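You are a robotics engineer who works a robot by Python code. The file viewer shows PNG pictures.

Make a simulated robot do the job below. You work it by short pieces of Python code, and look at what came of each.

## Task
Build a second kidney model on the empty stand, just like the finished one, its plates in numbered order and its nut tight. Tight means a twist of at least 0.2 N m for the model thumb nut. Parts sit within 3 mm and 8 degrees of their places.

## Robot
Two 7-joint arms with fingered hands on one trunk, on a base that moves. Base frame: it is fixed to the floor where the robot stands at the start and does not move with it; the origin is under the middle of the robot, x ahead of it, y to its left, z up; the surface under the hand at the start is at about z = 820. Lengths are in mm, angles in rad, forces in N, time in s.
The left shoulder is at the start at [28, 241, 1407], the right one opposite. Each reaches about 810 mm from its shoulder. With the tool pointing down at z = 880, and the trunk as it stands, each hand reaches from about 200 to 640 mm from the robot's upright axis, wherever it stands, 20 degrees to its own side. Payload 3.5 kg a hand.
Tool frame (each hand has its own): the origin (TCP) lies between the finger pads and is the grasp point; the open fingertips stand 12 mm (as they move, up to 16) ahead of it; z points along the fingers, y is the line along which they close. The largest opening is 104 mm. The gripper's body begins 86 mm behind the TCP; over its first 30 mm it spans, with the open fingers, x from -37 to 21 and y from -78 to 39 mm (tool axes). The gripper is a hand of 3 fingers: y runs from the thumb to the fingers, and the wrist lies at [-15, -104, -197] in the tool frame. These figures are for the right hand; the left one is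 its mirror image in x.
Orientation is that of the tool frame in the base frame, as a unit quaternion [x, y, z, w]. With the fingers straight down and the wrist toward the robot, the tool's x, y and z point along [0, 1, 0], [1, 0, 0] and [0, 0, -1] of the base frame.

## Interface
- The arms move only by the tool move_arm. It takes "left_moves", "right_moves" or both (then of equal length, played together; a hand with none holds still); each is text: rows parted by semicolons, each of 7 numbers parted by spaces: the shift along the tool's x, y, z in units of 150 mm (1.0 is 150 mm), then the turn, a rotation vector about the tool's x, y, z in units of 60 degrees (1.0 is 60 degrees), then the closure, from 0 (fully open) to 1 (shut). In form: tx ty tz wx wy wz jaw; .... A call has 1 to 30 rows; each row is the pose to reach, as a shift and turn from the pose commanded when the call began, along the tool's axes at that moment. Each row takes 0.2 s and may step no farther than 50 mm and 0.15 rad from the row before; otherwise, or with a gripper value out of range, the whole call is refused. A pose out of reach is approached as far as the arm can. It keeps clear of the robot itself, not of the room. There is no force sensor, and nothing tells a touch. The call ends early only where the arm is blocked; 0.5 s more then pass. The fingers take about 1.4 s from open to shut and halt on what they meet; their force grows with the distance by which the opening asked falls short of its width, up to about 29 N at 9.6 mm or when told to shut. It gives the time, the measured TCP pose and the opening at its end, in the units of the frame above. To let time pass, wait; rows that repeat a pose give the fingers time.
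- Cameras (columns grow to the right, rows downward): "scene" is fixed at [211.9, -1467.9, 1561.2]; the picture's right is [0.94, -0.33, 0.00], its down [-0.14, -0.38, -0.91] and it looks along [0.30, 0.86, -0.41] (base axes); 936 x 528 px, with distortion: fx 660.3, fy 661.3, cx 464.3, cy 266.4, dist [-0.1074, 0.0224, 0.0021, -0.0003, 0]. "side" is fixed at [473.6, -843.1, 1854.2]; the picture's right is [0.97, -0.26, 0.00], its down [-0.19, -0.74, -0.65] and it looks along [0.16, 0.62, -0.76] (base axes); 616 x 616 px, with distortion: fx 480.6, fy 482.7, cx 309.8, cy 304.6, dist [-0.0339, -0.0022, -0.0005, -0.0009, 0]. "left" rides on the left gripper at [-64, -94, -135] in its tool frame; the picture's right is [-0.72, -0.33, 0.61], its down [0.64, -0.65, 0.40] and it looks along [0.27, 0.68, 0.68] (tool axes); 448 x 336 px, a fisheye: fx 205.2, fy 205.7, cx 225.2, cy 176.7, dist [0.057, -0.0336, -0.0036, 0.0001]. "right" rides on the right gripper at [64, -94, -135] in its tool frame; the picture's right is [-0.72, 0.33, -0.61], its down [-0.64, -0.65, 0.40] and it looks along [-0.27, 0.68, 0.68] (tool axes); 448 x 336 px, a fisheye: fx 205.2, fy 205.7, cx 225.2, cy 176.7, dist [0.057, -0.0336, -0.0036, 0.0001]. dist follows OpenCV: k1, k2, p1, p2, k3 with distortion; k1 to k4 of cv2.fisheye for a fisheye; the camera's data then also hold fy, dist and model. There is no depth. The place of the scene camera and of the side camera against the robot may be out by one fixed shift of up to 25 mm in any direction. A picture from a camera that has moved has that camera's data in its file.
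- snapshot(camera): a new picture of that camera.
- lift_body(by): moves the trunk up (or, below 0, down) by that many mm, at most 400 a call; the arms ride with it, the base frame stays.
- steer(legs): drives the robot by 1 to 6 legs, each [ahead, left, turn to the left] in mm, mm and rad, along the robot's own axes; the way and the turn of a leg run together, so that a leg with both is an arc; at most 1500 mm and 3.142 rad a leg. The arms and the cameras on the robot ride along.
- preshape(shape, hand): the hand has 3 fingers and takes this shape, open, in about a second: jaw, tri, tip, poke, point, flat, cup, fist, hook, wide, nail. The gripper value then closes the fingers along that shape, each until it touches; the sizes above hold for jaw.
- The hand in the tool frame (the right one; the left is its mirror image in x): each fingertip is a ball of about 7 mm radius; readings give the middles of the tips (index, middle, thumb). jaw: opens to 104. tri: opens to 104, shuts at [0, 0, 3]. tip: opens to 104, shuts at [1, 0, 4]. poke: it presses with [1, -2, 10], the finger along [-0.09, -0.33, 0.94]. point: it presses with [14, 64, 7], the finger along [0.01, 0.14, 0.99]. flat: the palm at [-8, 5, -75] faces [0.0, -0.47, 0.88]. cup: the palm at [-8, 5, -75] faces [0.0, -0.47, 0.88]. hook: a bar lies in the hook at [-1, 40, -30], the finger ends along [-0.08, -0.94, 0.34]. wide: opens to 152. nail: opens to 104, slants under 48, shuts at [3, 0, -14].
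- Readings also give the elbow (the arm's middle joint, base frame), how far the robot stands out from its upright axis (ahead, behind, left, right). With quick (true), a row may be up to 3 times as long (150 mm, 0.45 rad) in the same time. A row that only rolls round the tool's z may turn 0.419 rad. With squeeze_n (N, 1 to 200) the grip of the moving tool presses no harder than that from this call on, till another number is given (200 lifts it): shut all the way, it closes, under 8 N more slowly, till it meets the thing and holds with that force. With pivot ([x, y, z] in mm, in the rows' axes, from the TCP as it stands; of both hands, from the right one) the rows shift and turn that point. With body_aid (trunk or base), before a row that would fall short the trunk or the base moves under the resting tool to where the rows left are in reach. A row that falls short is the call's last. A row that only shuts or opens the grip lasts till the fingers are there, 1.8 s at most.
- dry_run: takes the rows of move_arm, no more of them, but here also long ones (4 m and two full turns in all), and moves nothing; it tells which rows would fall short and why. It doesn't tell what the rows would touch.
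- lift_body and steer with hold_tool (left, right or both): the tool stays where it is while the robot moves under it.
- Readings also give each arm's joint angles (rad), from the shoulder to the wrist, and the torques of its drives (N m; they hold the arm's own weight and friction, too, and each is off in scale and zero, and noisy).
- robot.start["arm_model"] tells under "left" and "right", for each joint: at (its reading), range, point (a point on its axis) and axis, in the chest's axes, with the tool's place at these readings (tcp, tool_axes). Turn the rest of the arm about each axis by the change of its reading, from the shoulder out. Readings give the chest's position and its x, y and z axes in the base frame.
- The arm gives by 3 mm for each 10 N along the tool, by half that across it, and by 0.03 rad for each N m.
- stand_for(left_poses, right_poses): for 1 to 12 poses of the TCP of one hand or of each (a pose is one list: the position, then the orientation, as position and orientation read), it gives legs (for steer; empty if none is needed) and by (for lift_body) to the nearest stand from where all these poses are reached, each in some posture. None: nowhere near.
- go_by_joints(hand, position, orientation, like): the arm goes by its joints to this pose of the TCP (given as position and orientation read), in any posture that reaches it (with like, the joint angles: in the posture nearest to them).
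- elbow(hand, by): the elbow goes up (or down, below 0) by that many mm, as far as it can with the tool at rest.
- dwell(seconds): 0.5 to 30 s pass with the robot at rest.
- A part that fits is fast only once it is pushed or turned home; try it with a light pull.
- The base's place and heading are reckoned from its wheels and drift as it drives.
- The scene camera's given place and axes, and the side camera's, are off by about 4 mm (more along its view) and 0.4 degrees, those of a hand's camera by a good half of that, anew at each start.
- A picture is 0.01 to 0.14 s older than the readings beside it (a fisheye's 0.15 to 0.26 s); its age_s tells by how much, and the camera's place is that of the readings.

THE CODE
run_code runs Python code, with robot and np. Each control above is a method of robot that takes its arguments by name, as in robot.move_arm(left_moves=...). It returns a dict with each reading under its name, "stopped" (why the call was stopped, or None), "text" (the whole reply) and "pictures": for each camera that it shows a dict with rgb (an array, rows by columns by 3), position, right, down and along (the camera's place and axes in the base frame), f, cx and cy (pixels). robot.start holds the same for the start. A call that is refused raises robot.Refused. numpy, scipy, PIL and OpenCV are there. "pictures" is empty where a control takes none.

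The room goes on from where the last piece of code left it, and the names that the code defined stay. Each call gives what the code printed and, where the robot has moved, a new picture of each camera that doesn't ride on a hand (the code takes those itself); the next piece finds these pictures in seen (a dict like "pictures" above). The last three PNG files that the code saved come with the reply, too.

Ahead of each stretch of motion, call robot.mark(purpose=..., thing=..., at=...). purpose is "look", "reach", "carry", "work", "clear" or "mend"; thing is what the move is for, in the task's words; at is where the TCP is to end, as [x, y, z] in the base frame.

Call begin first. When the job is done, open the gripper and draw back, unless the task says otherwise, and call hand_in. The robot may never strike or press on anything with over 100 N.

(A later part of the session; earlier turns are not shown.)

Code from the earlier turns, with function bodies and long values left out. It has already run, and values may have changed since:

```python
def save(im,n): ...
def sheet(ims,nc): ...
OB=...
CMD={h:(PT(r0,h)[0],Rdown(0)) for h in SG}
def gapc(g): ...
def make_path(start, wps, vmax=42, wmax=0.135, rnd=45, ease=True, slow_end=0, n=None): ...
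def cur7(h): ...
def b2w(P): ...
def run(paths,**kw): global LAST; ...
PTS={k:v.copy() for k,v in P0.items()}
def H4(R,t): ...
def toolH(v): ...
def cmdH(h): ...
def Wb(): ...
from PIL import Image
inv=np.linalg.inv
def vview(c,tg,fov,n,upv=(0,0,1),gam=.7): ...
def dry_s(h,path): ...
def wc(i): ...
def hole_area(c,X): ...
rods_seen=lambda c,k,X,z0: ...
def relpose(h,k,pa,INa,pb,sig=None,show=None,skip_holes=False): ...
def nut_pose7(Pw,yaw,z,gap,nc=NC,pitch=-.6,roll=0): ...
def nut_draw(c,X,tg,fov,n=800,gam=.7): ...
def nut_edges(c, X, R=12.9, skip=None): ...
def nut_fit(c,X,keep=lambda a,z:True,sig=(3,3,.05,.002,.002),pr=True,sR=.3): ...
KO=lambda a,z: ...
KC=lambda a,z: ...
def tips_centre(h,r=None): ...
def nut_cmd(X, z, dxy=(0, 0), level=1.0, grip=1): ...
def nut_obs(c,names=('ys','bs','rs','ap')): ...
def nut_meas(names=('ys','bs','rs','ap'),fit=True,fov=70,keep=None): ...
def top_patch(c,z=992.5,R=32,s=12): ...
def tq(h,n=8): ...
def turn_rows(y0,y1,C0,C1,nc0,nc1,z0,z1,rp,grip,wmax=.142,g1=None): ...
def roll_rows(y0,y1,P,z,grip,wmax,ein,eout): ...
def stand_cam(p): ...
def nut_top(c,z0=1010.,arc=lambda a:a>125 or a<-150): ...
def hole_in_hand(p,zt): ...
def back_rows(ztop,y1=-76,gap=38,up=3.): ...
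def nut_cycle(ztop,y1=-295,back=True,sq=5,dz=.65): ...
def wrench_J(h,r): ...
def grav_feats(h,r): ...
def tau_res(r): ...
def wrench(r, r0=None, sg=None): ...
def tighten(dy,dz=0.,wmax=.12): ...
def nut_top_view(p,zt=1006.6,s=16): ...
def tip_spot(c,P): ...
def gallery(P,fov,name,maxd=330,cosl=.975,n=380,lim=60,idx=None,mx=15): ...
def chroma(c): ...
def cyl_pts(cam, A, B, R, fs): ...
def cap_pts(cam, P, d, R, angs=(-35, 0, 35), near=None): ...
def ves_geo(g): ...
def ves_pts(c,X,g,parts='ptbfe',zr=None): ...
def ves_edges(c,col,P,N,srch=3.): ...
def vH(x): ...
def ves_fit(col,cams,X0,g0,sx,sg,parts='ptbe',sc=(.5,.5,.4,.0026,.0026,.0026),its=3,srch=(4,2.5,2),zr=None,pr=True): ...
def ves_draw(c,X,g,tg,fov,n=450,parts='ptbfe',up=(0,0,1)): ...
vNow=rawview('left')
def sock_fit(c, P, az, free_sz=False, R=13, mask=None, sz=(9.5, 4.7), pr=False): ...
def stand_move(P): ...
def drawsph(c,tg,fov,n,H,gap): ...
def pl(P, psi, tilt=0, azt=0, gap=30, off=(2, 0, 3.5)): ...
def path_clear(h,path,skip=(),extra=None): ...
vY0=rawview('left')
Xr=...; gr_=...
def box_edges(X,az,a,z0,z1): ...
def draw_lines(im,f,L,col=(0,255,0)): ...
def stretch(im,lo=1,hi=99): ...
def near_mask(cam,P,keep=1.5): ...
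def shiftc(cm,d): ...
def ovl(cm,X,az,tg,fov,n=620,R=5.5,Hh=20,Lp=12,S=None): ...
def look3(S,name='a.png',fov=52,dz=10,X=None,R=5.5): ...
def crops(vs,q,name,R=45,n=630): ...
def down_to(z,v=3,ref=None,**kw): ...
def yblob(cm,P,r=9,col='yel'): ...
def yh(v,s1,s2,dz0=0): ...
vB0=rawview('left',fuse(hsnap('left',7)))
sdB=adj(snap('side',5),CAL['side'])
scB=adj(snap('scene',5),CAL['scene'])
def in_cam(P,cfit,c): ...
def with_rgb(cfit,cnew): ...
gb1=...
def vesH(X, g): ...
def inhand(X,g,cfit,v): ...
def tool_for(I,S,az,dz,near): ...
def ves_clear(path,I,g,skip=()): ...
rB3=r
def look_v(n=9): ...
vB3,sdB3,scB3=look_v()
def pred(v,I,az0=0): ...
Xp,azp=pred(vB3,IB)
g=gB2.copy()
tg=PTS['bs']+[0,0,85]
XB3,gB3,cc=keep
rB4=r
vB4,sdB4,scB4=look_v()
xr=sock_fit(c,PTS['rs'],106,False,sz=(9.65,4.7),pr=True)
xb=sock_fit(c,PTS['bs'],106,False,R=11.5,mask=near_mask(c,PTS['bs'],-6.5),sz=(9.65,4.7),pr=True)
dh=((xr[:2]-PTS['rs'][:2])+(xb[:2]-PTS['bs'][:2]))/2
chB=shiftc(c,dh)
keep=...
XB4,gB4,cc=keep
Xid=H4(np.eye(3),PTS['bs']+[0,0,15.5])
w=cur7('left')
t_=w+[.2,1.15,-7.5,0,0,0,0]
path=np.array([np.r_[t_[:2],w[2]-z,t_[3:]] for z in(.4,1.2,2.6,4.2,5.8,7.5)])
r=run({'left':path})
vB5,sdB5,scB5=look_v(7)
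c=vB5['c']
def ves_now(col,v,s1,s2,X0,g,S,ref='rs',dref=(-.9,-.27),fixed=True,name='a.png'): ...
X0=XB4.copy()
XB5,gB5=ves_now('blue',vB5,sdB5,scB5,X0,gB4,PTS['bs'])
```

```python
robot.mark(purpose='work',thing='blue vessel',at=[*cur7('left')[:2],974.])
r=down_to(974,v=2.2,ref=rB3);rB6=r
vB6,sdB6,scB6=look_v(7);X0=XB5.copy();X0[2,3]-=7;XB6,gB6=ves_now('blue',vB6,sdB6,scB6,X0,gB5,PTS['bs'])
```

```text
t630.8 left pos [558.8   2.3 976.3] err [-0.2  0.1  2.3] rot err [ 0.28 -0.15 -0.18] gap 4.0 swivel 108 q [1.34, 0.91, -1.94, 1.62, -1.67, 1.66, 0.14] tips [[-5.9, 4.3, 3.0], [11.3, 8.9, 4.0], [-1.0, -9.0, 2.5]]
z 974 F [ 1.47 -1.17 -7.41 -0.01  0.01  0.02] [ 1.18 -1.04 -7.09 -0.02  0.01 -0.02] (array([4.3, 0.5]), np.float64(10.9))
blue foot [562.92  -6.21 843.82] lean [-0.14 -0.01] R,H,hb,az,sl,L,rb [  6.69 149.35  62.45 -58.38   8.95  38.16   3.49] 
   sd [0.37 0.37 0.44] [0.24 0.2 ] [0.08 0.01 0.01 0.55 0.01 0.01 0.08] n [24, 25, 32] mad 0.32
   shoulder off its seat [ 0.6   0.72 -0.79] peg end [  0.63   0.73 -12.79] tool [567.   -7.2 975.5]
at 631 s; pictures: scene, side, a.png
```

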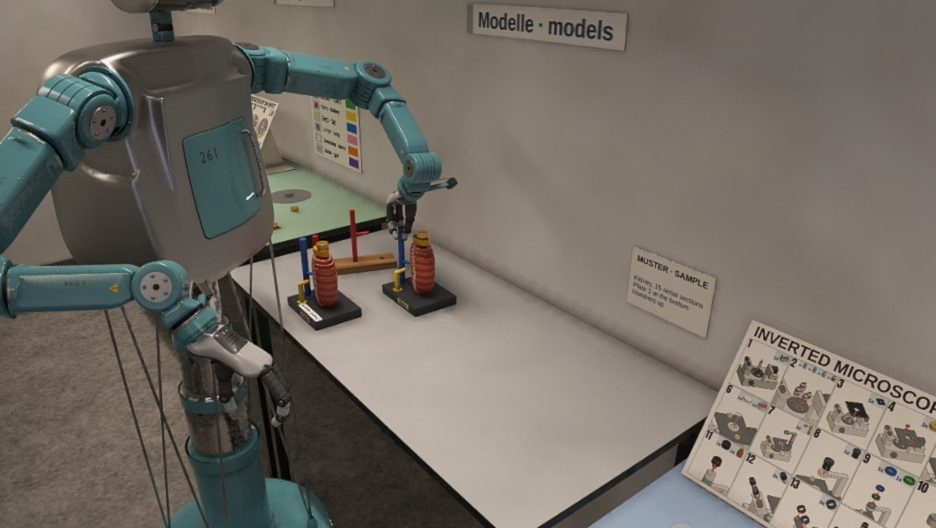

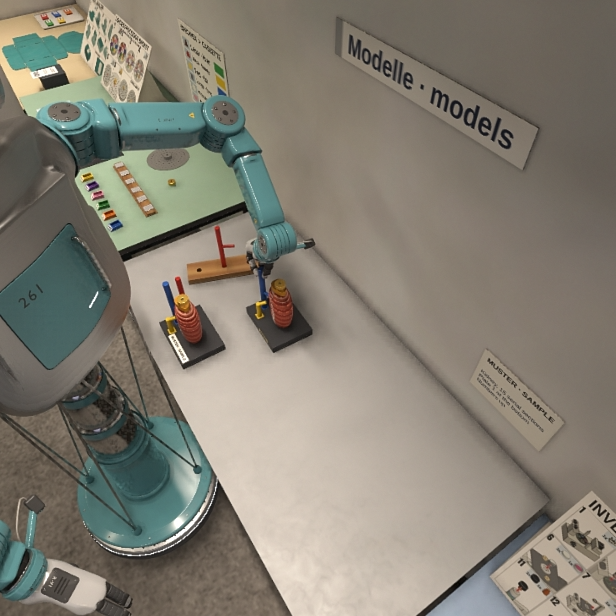

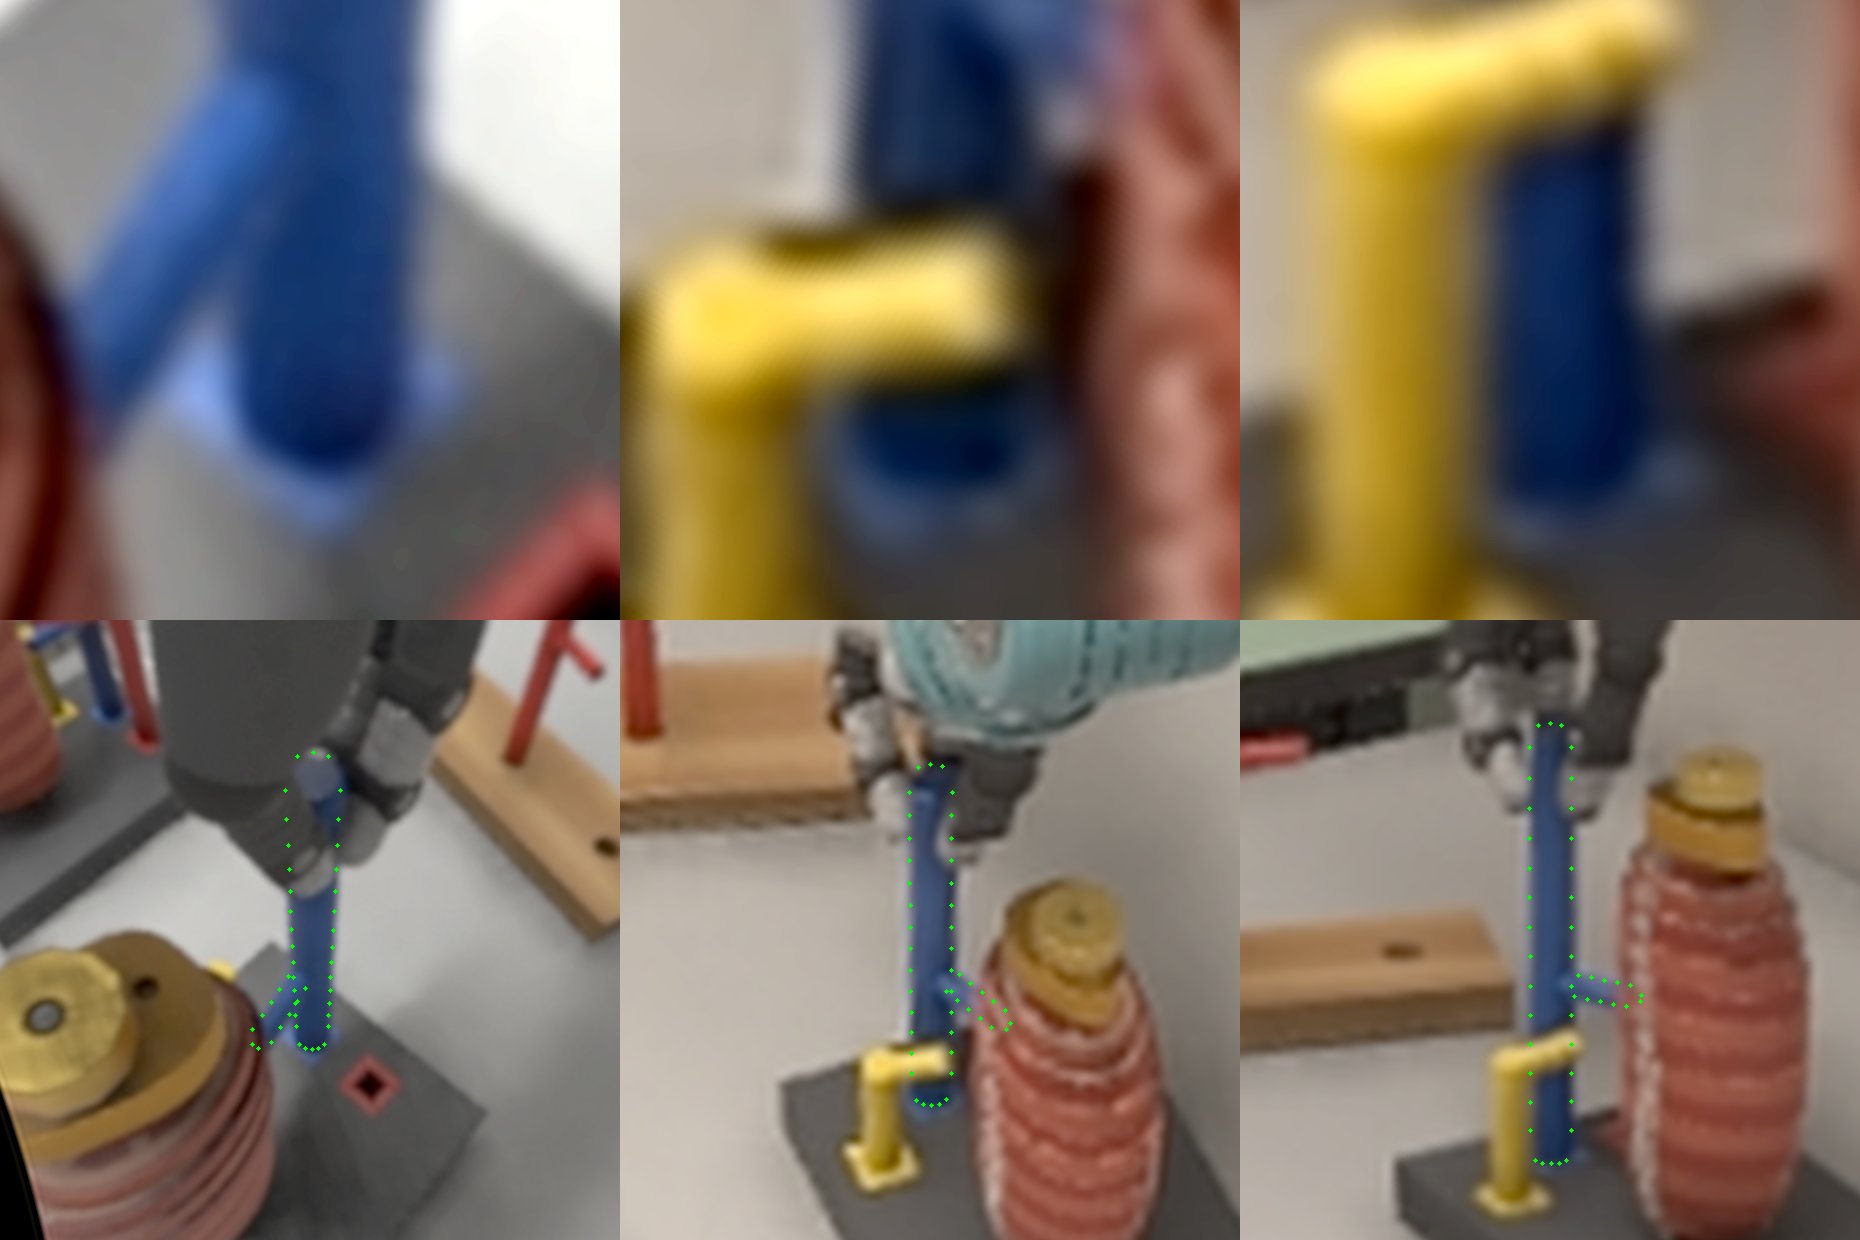

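```python
r=down_to(970.5,v=1.8,ref=rB3);rB7=r
vB7,sdB7,scB7=look_v(7);XB7,gB7=ves_now('blue',vB7,sdB7,scB7,XB6,gB6,PTS['bs'])
```

```text
t631.7 left pos [558.9   2.3 971.7] err [-0.1  0.1  1.2] rot err [ 0.3  -0.26 -0.18] gap 3.7 swivel 108 q [1.33, 0.9, -1.94, 1.61, -1.67, 1.65, 0.14] tips [[-5.8, 2.9, 2.9], [11.0, 9.4, 4.9], [-0.5, -7.6, 2.1]]
z 970.5 F [ 0.96 -1.04 -5.85 -0.01  0.01  0.08] [ 0.66 -0.92 -5.52 -0.02  0.01  0.05] (array([4.4, 1.5]), np.float64(10.3))
blue foot [562.88  -6.28 843.72] lean [-0.55 -0.27] R,H,hb,az,sl,L,rb [  6.7  149.35  62.45 -57.48   8.95  38.16   3.5 ] 
   sd [0.37 0.35 0.43] [0.23 0.19] [0.08 0.01 0.01 0.55 0.01 0.01 0.08] n [23, 27, 32] mad 0.26
   shoulder off its seat [ 0.56  0.65 -0.89] peg end [  0.67   0.71 -12.89] tool [567.4  -7.1 971.5]
at 632 s; pictures: scene, side, a.png
```

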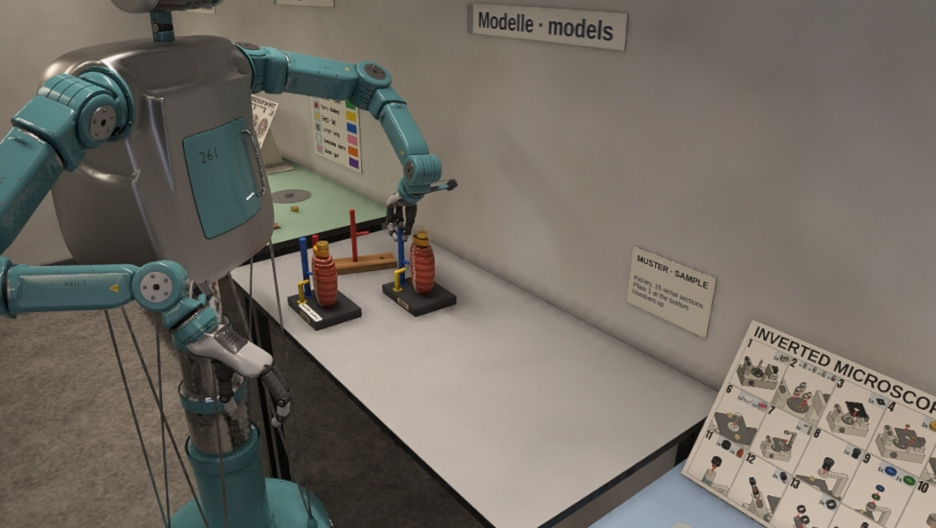

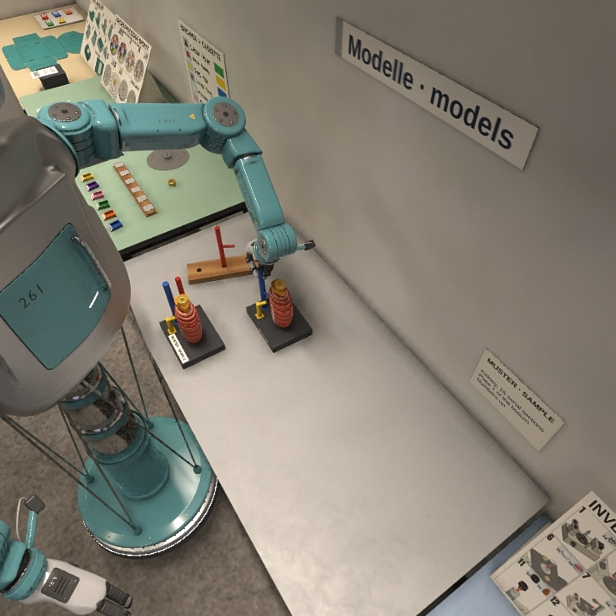

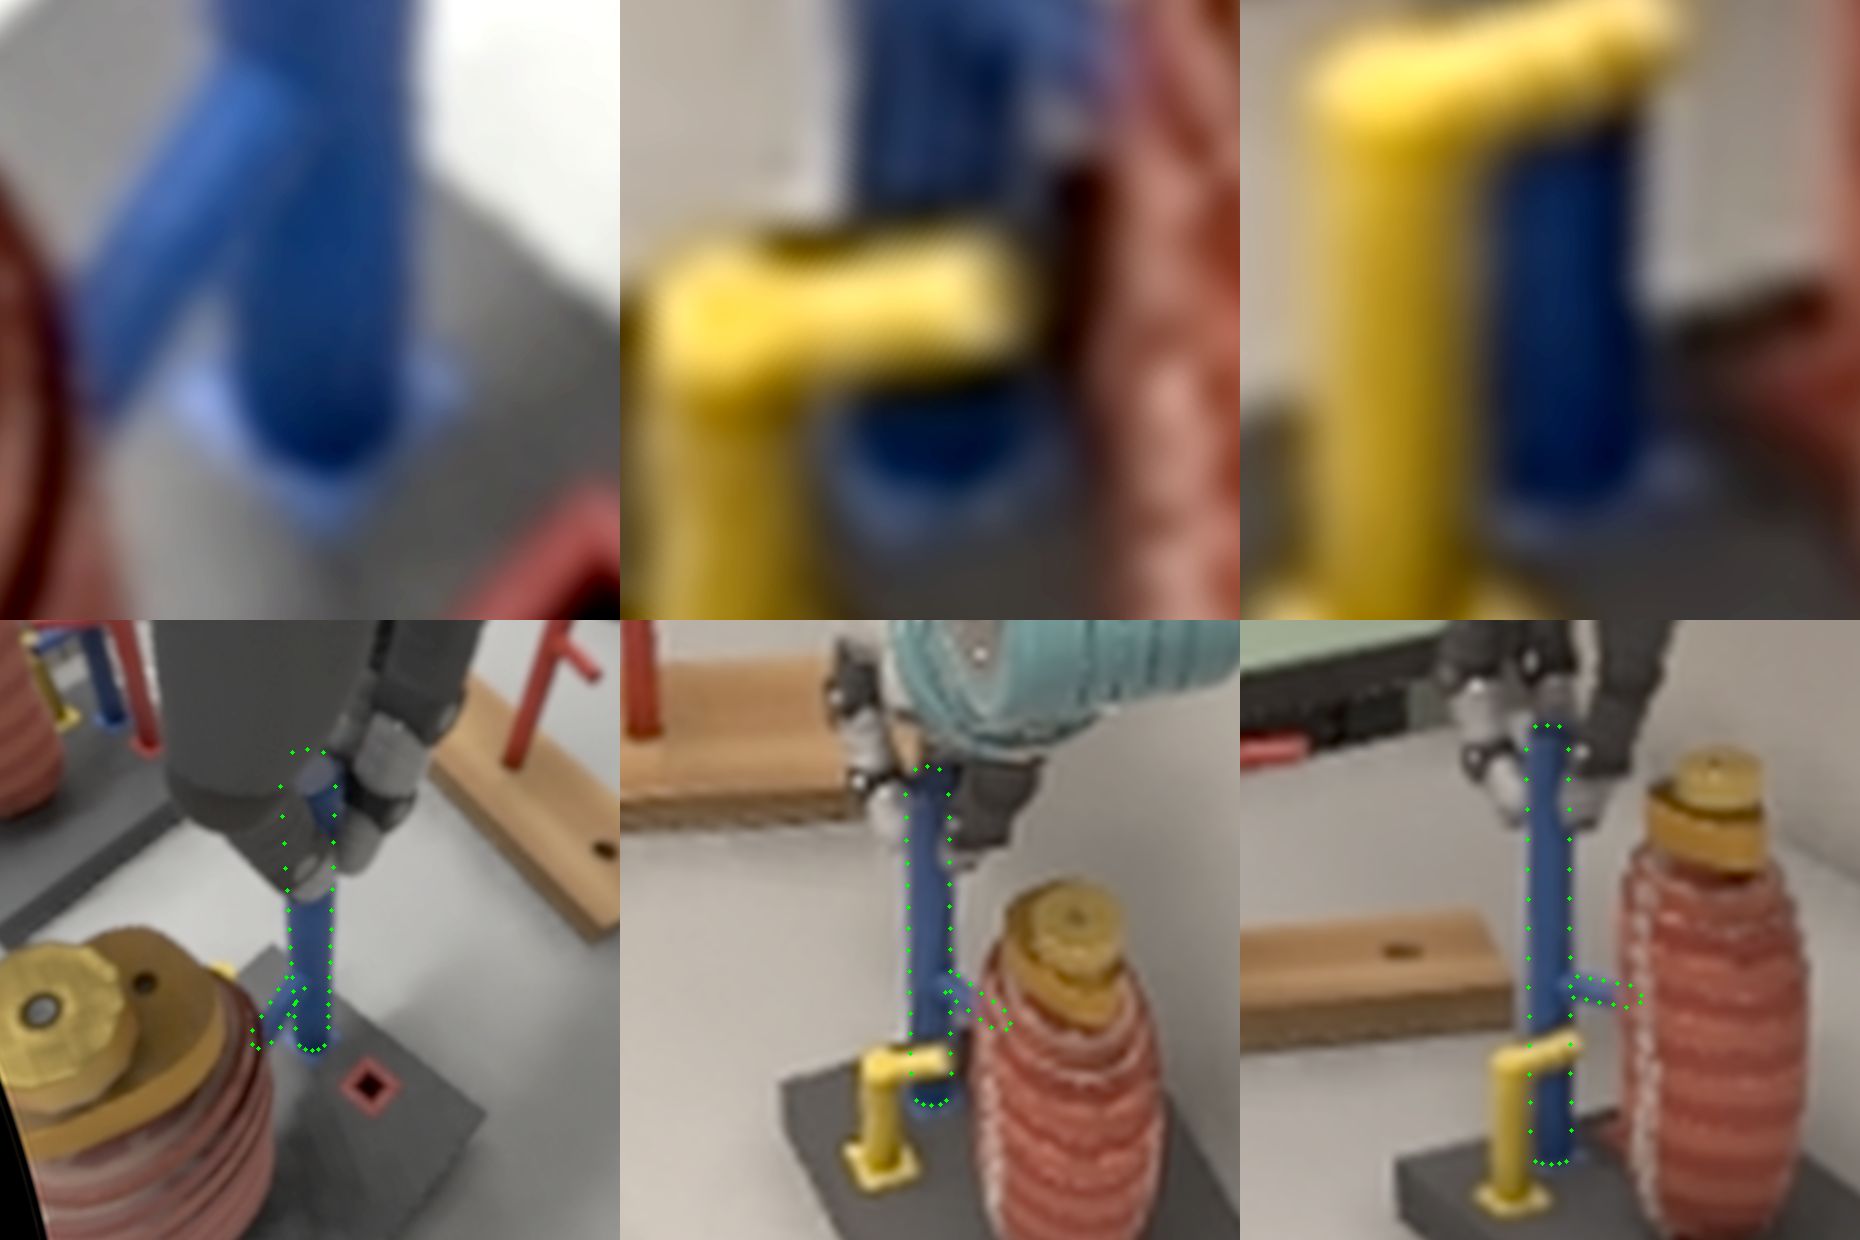

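```python
r=down_to(974.5,v=2,ref=rB3);rB8=r
vB8,sdB8,scB8=look_v(7);XB8,gB8=ves_now('blue',vB8,sdB8,scB8,XB7,gB7,PTS['bs'])
```

```text
t632.5 left pos [557.9   1.9 973.3] err [-1.1 -0.3 -1.2] rot err [ 0.06 -0.19 -0.29] gap 3.7 swivel 108 q [1.33, 0.9, -1.94, 1.61, -1.67, 1.66, 0.14] tips [[-5.8, 2.9, 2.9], [11.6, 9.2, 4.8], [-0.5, -7.6, 2.1]]
z 974.5 F [ 0.46  0.06  0.8  -0.01  0.01  0.05] [ 0.17  0.18  1.12 -0.02  0.01  0.01] (array([4.5, 1.5]), np.float64(10.4))
blue foot [562.65  -6.08 845.52] lean [-0.62 -0.36] R,H,hb,az,sl,L,rb [  6.69 149.35  62.45 -55.93   8.95  38.16   3.5 ] 
   sd [0.36 0.36 0.45] [0.23 0.19] [0.08 0.01 0.01 0.58 0.01 0.01 0.09] n [22, 27, 32] mad 0.32
   shoulder off its seat [0.33 0.85 0.91] peg end [  0.46   0.93 -11.09] tool [566.9  -7.1 974. ]
at 633 s; pictures: scene, side, a.png
```

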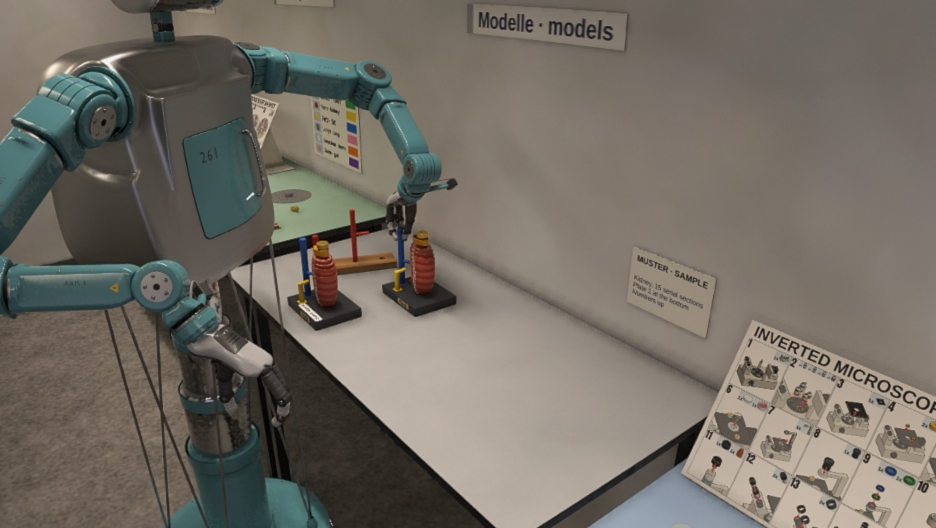

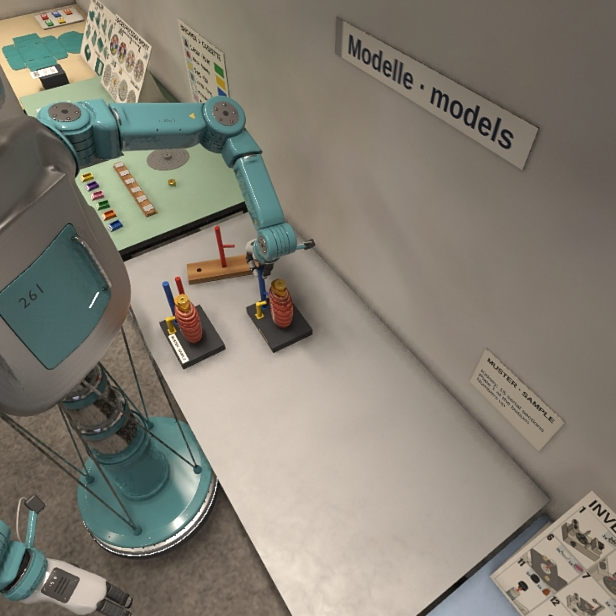

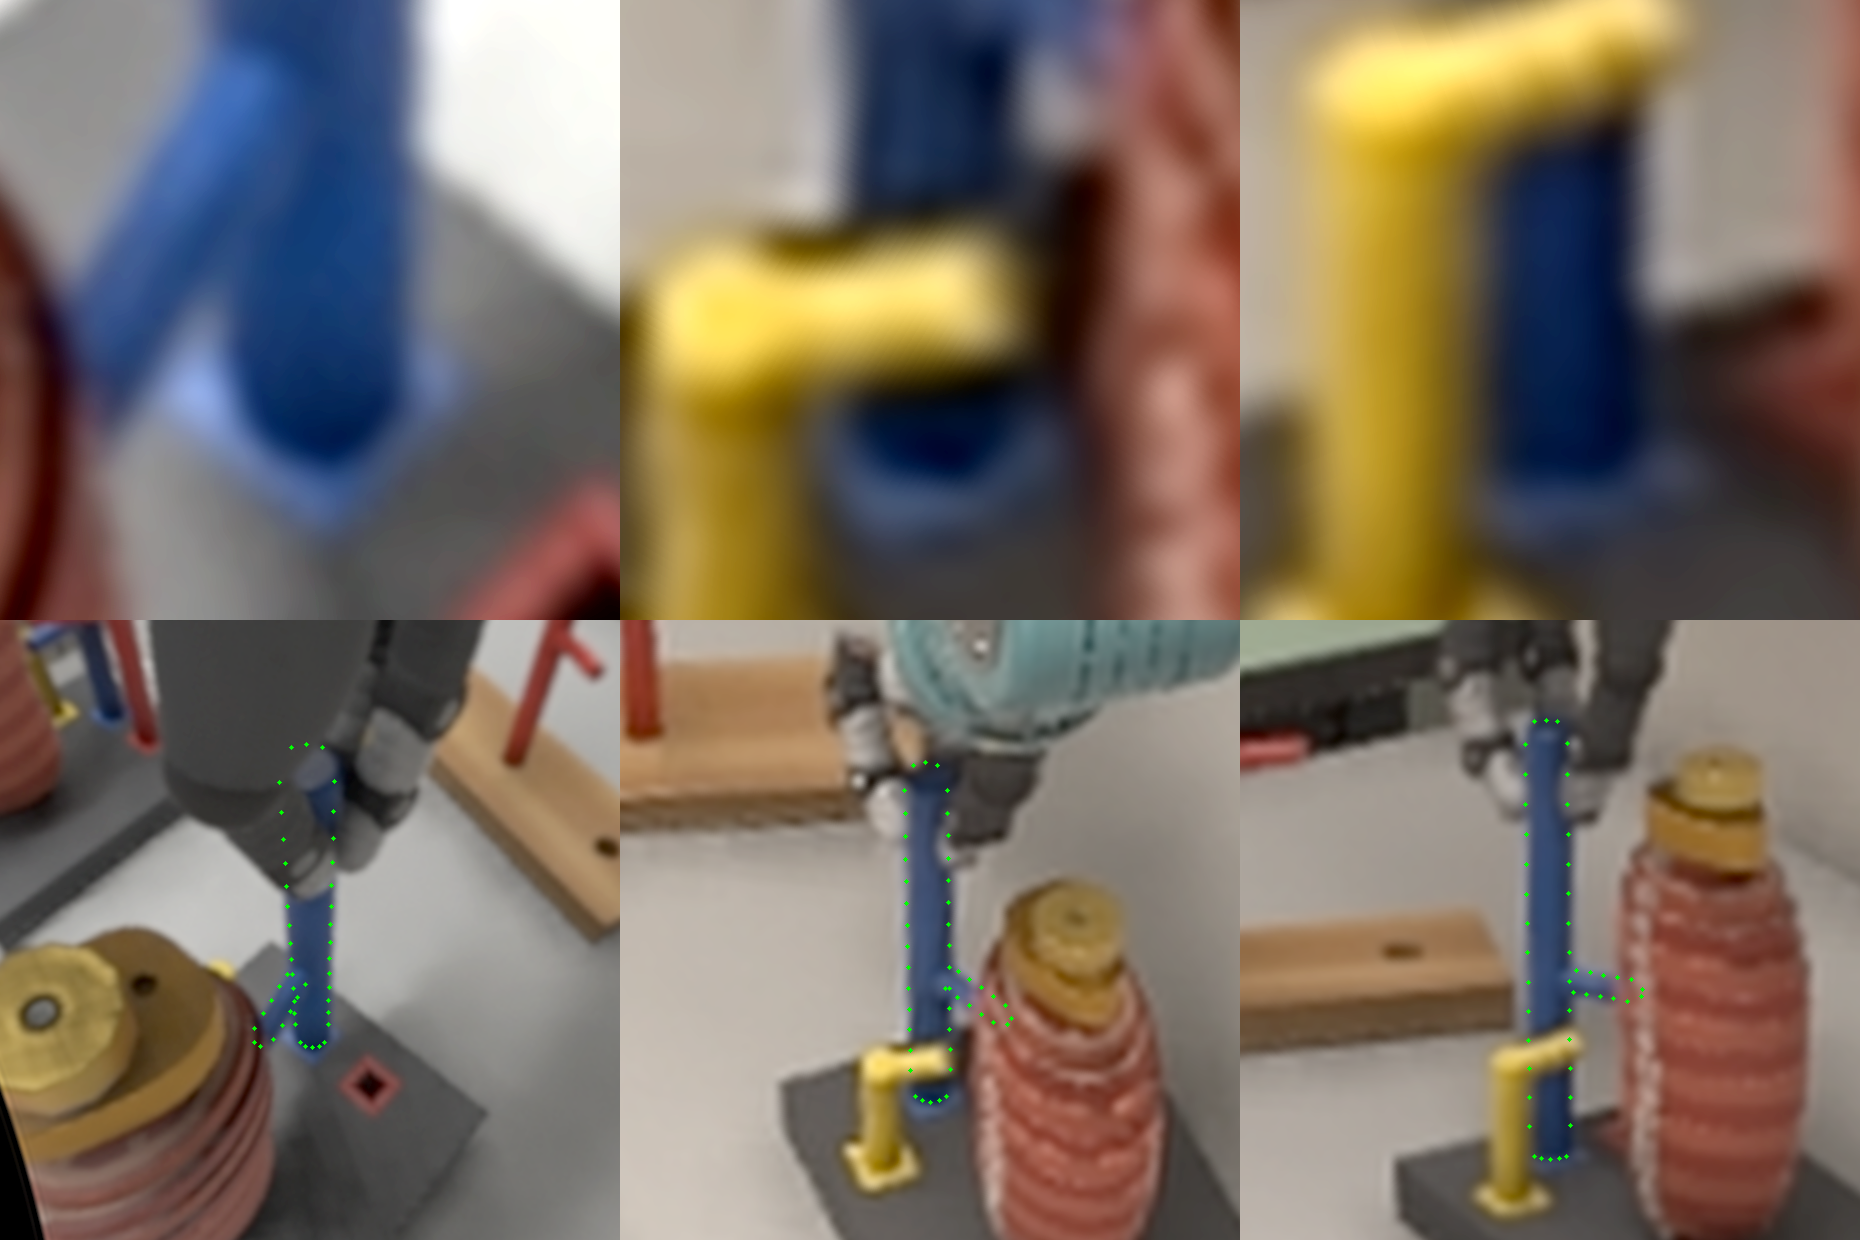

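```python
w=cur7('left');robot.mark(purpose='clear',thing='blue vessel',at=[w[0],w[1],1012.])
p1=np.array([np.r_[w[:2],972.3,w[3:6],1],np.r_[w[:2],972,w[3:6],gapc(14)],np.r_[w[:2],972,w[3:6],gapc(28)],np.r_[w[:2],977,w[3:6],gapc(34)],np.r_[w[:2],992,w[3:6],gapc(38)],np.r_[w[:2],1010,w[3:6],gapc(40)]])
OB['blue']=(PTS['bs'],PTS['bs']+[0,0,143],7.5);g=gb1.copy();g[3]=-58;OB['blue2']=(PTS['bs']+ves_geo(g)[0],PTS['bs']+ves_geo(g)[1],4)
gr=pl([475.9,180.6,972],-178,gap=40,off=(2.2,.5,3.5));prer=gr.copy();prer[2]=1012
path=make_path(p1[-1],[np.r_[545,30,1030,-238,0,0,gapc(40)],prer+[8,-20,18,-6,0,0,0],prer],vmax=40,wmax=.14,rnd=40,slow_end=4)
print(path_clear('left',p1),'|',path_clear('left',path));print(dry_s('left',np.vstack([p1,path])))
r=run({'left':p1})
robot.mark(purpose='reach',thing='red vessel',at=gr[:3].tolist())
r=run({'left':path})
vR0,sdR,scR=look_v();c=vR0['c']
save(np.array(Image.fromarray(vR0['p']['rgb']).resize((1344,1008),Image.LANCZOS)),'b.png')
X1=Xr.copy();X1[2,3]=840.6;g1=gr_.copy();g1[1]+=2.4;g1[2]+=2.4
Xr1,gr1,ccR=ves_fit('red',[c,sdR,scR,vNow['c'],vB0['c'],vY0['c'],wc(51),wc(49),wc(36)],X1,g1,[2,2,.01,.003,.003],[.3,2,2,4,4,2,.3],parts='ptbe')
Pg=(Xr1@[0,0,131.4,1])[:3];Pc=in_cam(Pg,ccR[0],c);Ht=toolH(vR0);Pcmd=(Wb()@cmdH('left')@inv(Ht)@np.r_[Pc,1])[:3]
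print('grip point',Pg.round(2),'as seen',Pc.round(2),'tool',Ht[:3,3].round(2),'cmd',b2w(CMD['left'][0]).round(2),'relative to the command',Pcmd.round(2))
save(sheet([ves_draw(cm,Xr1,gr1,Xr1[:3,3]+[0,0,90],190,620) for cm in ccR[:3]],3),'a.png')
```

```text
-7blue -1blue 4blue 7blue 9blue 16blue | 17blue 20blue 30blue 45blue 64blue 65red 49red 37red 30red 25red 21red 20red
every row is in reach
t635.3 left pos [ 559.5    0.9 1010. ] err [ 0.5 -1.3  0. ] rot err [ 0.06 -0.19 -0.29] gap 39.4 swivel 106 q [1.4, 0.96, -1.92, 1.7, -1.65, 1.73, 0.15] tips [[-5.8, 26.7, 4.4], [11.0, 26.9, 4.8], [0.2, -28.1, 2.7]]
t638.1 left pos [ 467.4  190.9 1010.3] err [ 1.  -0.2 -1.7] rot err [-0.08 -0.08 -0.36] gap 39.7 swivel 118 q [1.26, 1.67, -1.9, 1.78, -1.26, 1.43, 0.58] tips [[-5.8, 26.7, 4.4], [11.0, 26.9, 4.8], [0.2, -28.1, 2.7]]
red foot [475.52 180.62 840.6 ] lean [0.12 0.1 ] R,H,hb,az,sl,L,rb [  6.06 149.53  79.29 -21.41   9.05  39.86   3.43] 
   sd [0.33 0.27 0.01] [0.07 0.09] [0.03 0.31 0.53 0.19 0.77 0.32 0.05] n [42, 40, 35, 38, 42, 37, 36, 15, 38] mad 0.27
grip point [475.8  180.85 972.  ] as seen [476.11 182.69 971.49] tool [ 476.82  182.38 1011.6 ] cmd [ 476.32  182.82 1012.  ] relative to the command [475.57 183.14 971.89]
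at 638 s; pictures: scene, side, b.png, a.png
```

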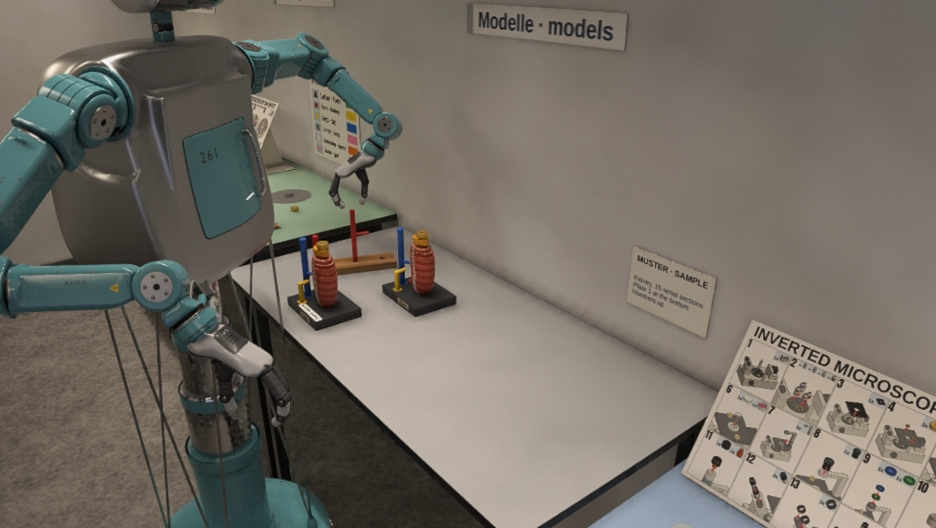

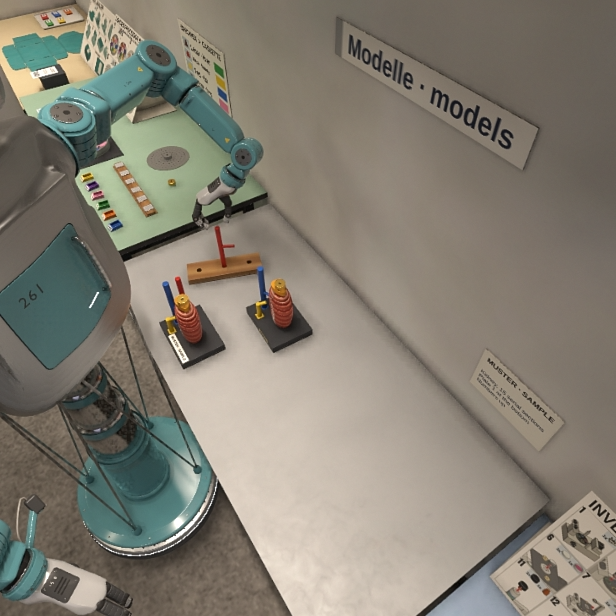

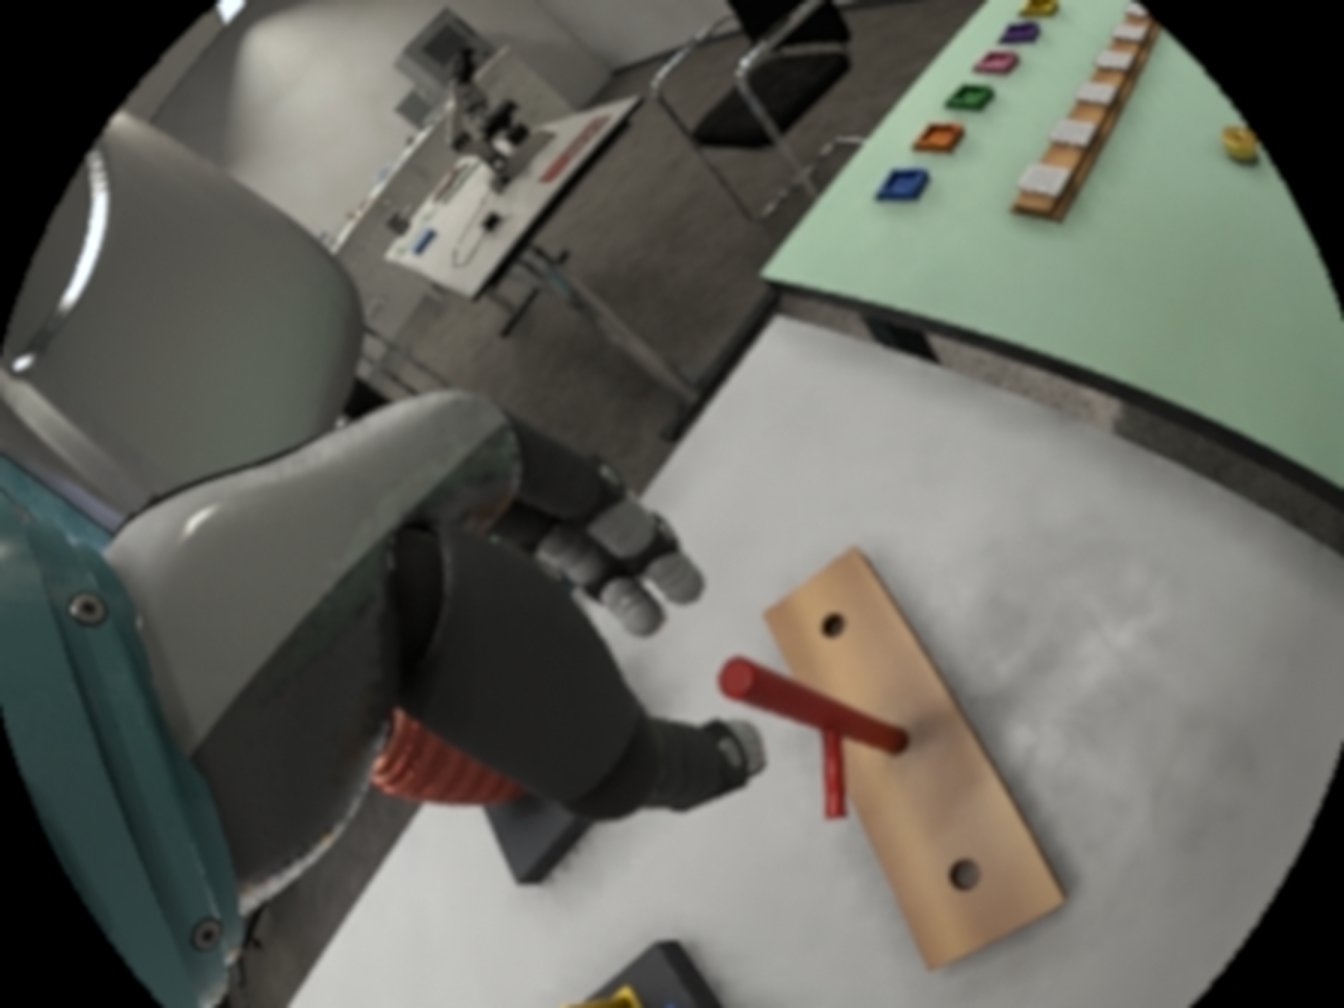

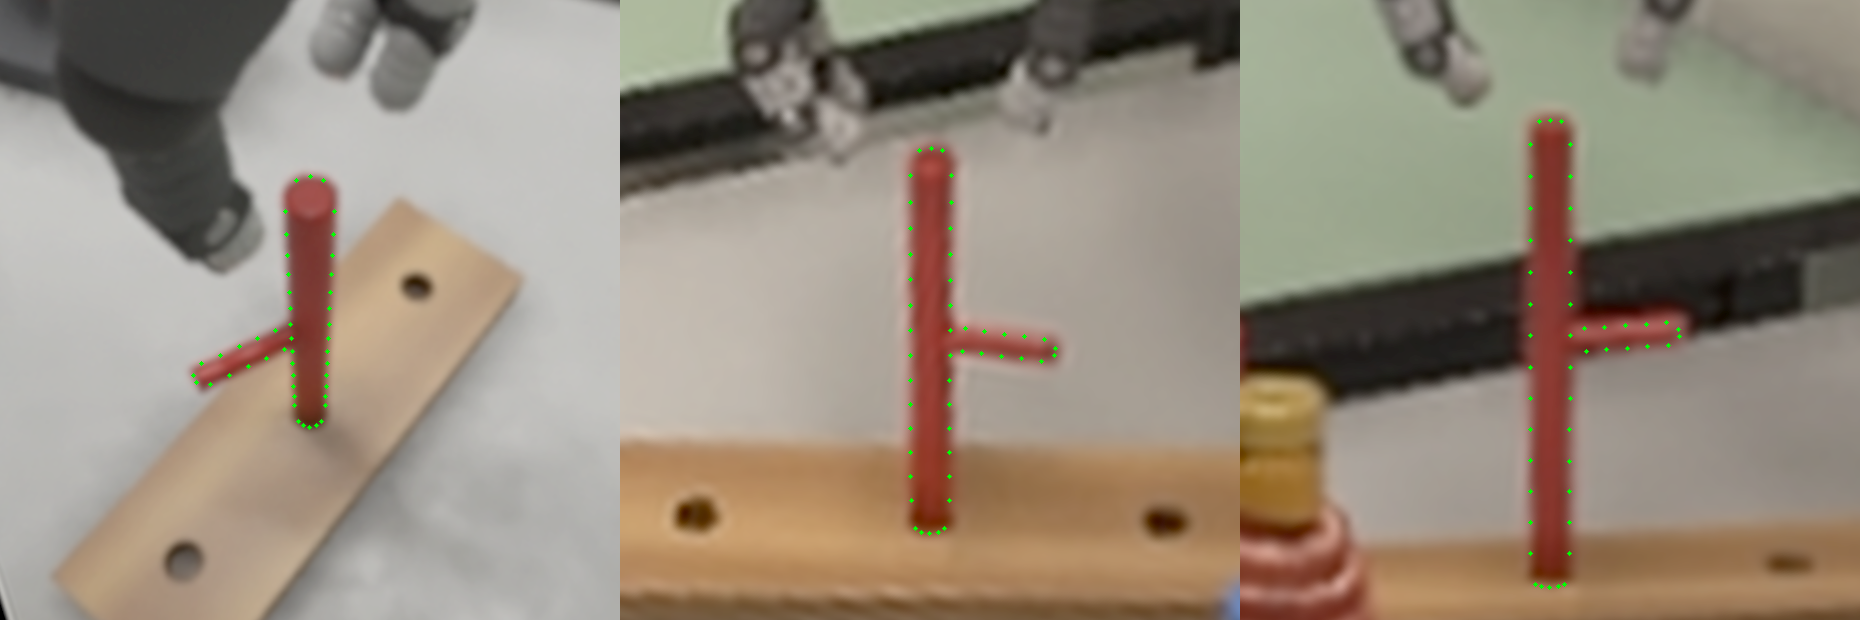

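```python
gr=pl([475.6,182.7,972],-178,gap=27,off=(2.2,0,3.5))
path=make_path(cur7('left'),[np.r_[gr[:2],990,gr[3:6],gapc(35)],gr],vmax=14,rnd=10,slow_end=3)
path=np.vstack([path,np.r_[gr[:6],1]])
r=run({'left':path},squeeze_n=8);rR1=r;print(tips_centre('left'),wrench(r))
vR1,sdR1,scR1=look_v(5)
X_,g_,cc=ves_fit('red',[vR1['c'],with_rgb(ccR[1],sdR1),with_rgb(ccR[2],scR1)],Xr1,gr1,[.5,.5,.3,.03,.03],[.2,.01,.01,6,.01,.01,.1],parts='ptbe',sc=(.6,.6,.6,.0003,.0003,.0003))
save(sheet([ves_draw(cm,X_,g_,Xr1[:3,3]+[0,0,90],190,620) for cm in cc],3),'a.png')
```

```text
t640.9 left pos [465.2 191.9 973.1] err [-0.4 -1.3 -2.4] rot err [-0.08 -0.24 -0.2 ] gap 6.0 swivel 124 q [1.19, 1.59, -1.96, 1.69, -1.24, 1.31, 0.52] tips [[-5.8, 5.2, 3.2], [10.8, 11.3, 3.7], [-1.4, -9.3, 3.3]]
(array([5.3, 0.6]), np.float64(12.0)) [-0.21 -0.31 -0.37  0.02  0.01 -0.  ]
red foot [475.43 180.37 840.66] lean [ 0.19 -0.39] R,H,hb,az,sl,L,rb [  6.02 149.53  79.29 -19.63   9.05  39.86   3.4 ] 
   sd [0.35 0.4  0.27] [0.17 0.15] [0.07 0.01 0.01 0.53 0.01 0.01 0.07] n [35, 36, 33] mad 0.13
at 641 s; pictures: scene, side, a.png
```

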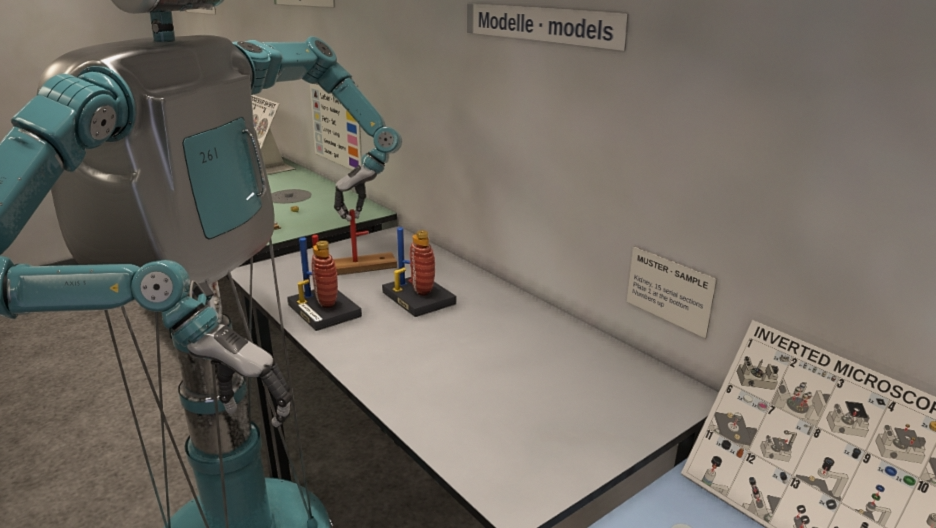

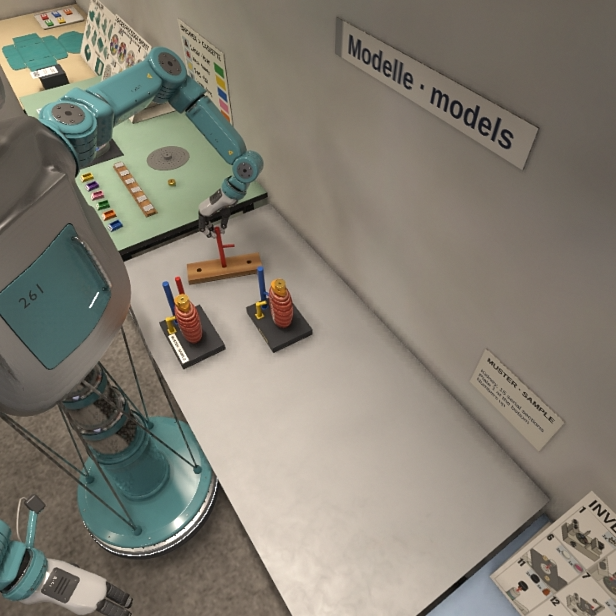

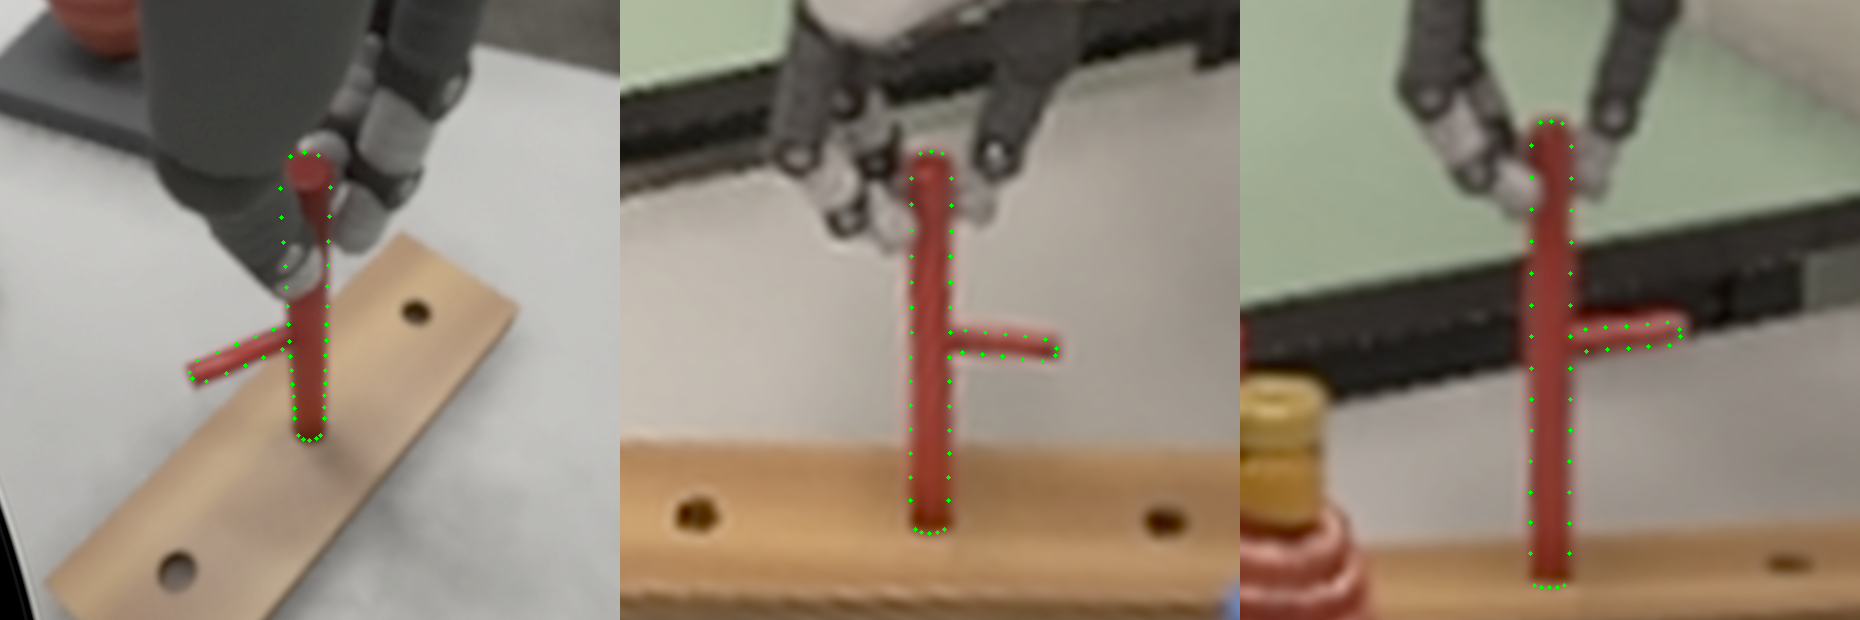

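```python
w=cur7('left');xt=cmdH('left')[:3,0];t_=w.copy();t_[:3]+=2.6*xt
robot.mark(purpose='mend',thing='red vessel',at=t_[:3].tolist())
r=run({'left':np.array([np.r_[w[:6],gapc(18)],np.r_[t_[:6],gapc(18)],np.r_[t_[:6],gapc(18)],np.r_[t_[:6],1]])},squeeze_n=8);rR1=r;print(tips_centre('left'),wrench(r))
vR1,sdR1,scR1=look_v(5)
X_,g_,cc=ves_fit('red',[vR1['c'],with_rgb(ccR[1],sdR1),with_rgb(ccR[2],scR1)],Xr1,gr1,[.5,.5,.3,.03,.03],[.2,.01,.01,6,.01,.01,.1],parts='ptbe',sc=(.6,.6,.6,.0003,.0003,.0003))
save(sheet([ves_draw(cm,X_,g_,Xr1[:3,3]+[0,0,90],190,620) for cm in cc],3),'a.png')
```

```text
t643.8 left pos [466.6 189.8 974.5] err [ 0.9 -0.8 -1. ] rot err [-0.08 -0.08 -0.36] gap 4.4 swivel 124 q [1.19, 1.59, -1.96, 1.69, -1.24, 1.31, 0.53] tips [[-6.3, 10.1, 4.2], [10.8, 10.5, 3.7], [-0.2, -11.4, 3.3]]
(array([2.5, 1. ]), np.float64(12.7)) [-0.21 -0.14  0.77  0.01  0.   -0.01]
red foot [475.5  180.23 840.72] lean [-0.44  0.06] R,H,hb,az,sl,L,rb [  6.02 149.53  79.28 -16.18   9.05  39.86   3.42] 
   sd [0.35 0.39 0.27] [0.17 0.16] [0.07 0.01 0.01 0.49 0.01 0.01 0.07] n [37, 35, 31] mad 0.16
at 644 s; pictures: scene, side, a.png
```

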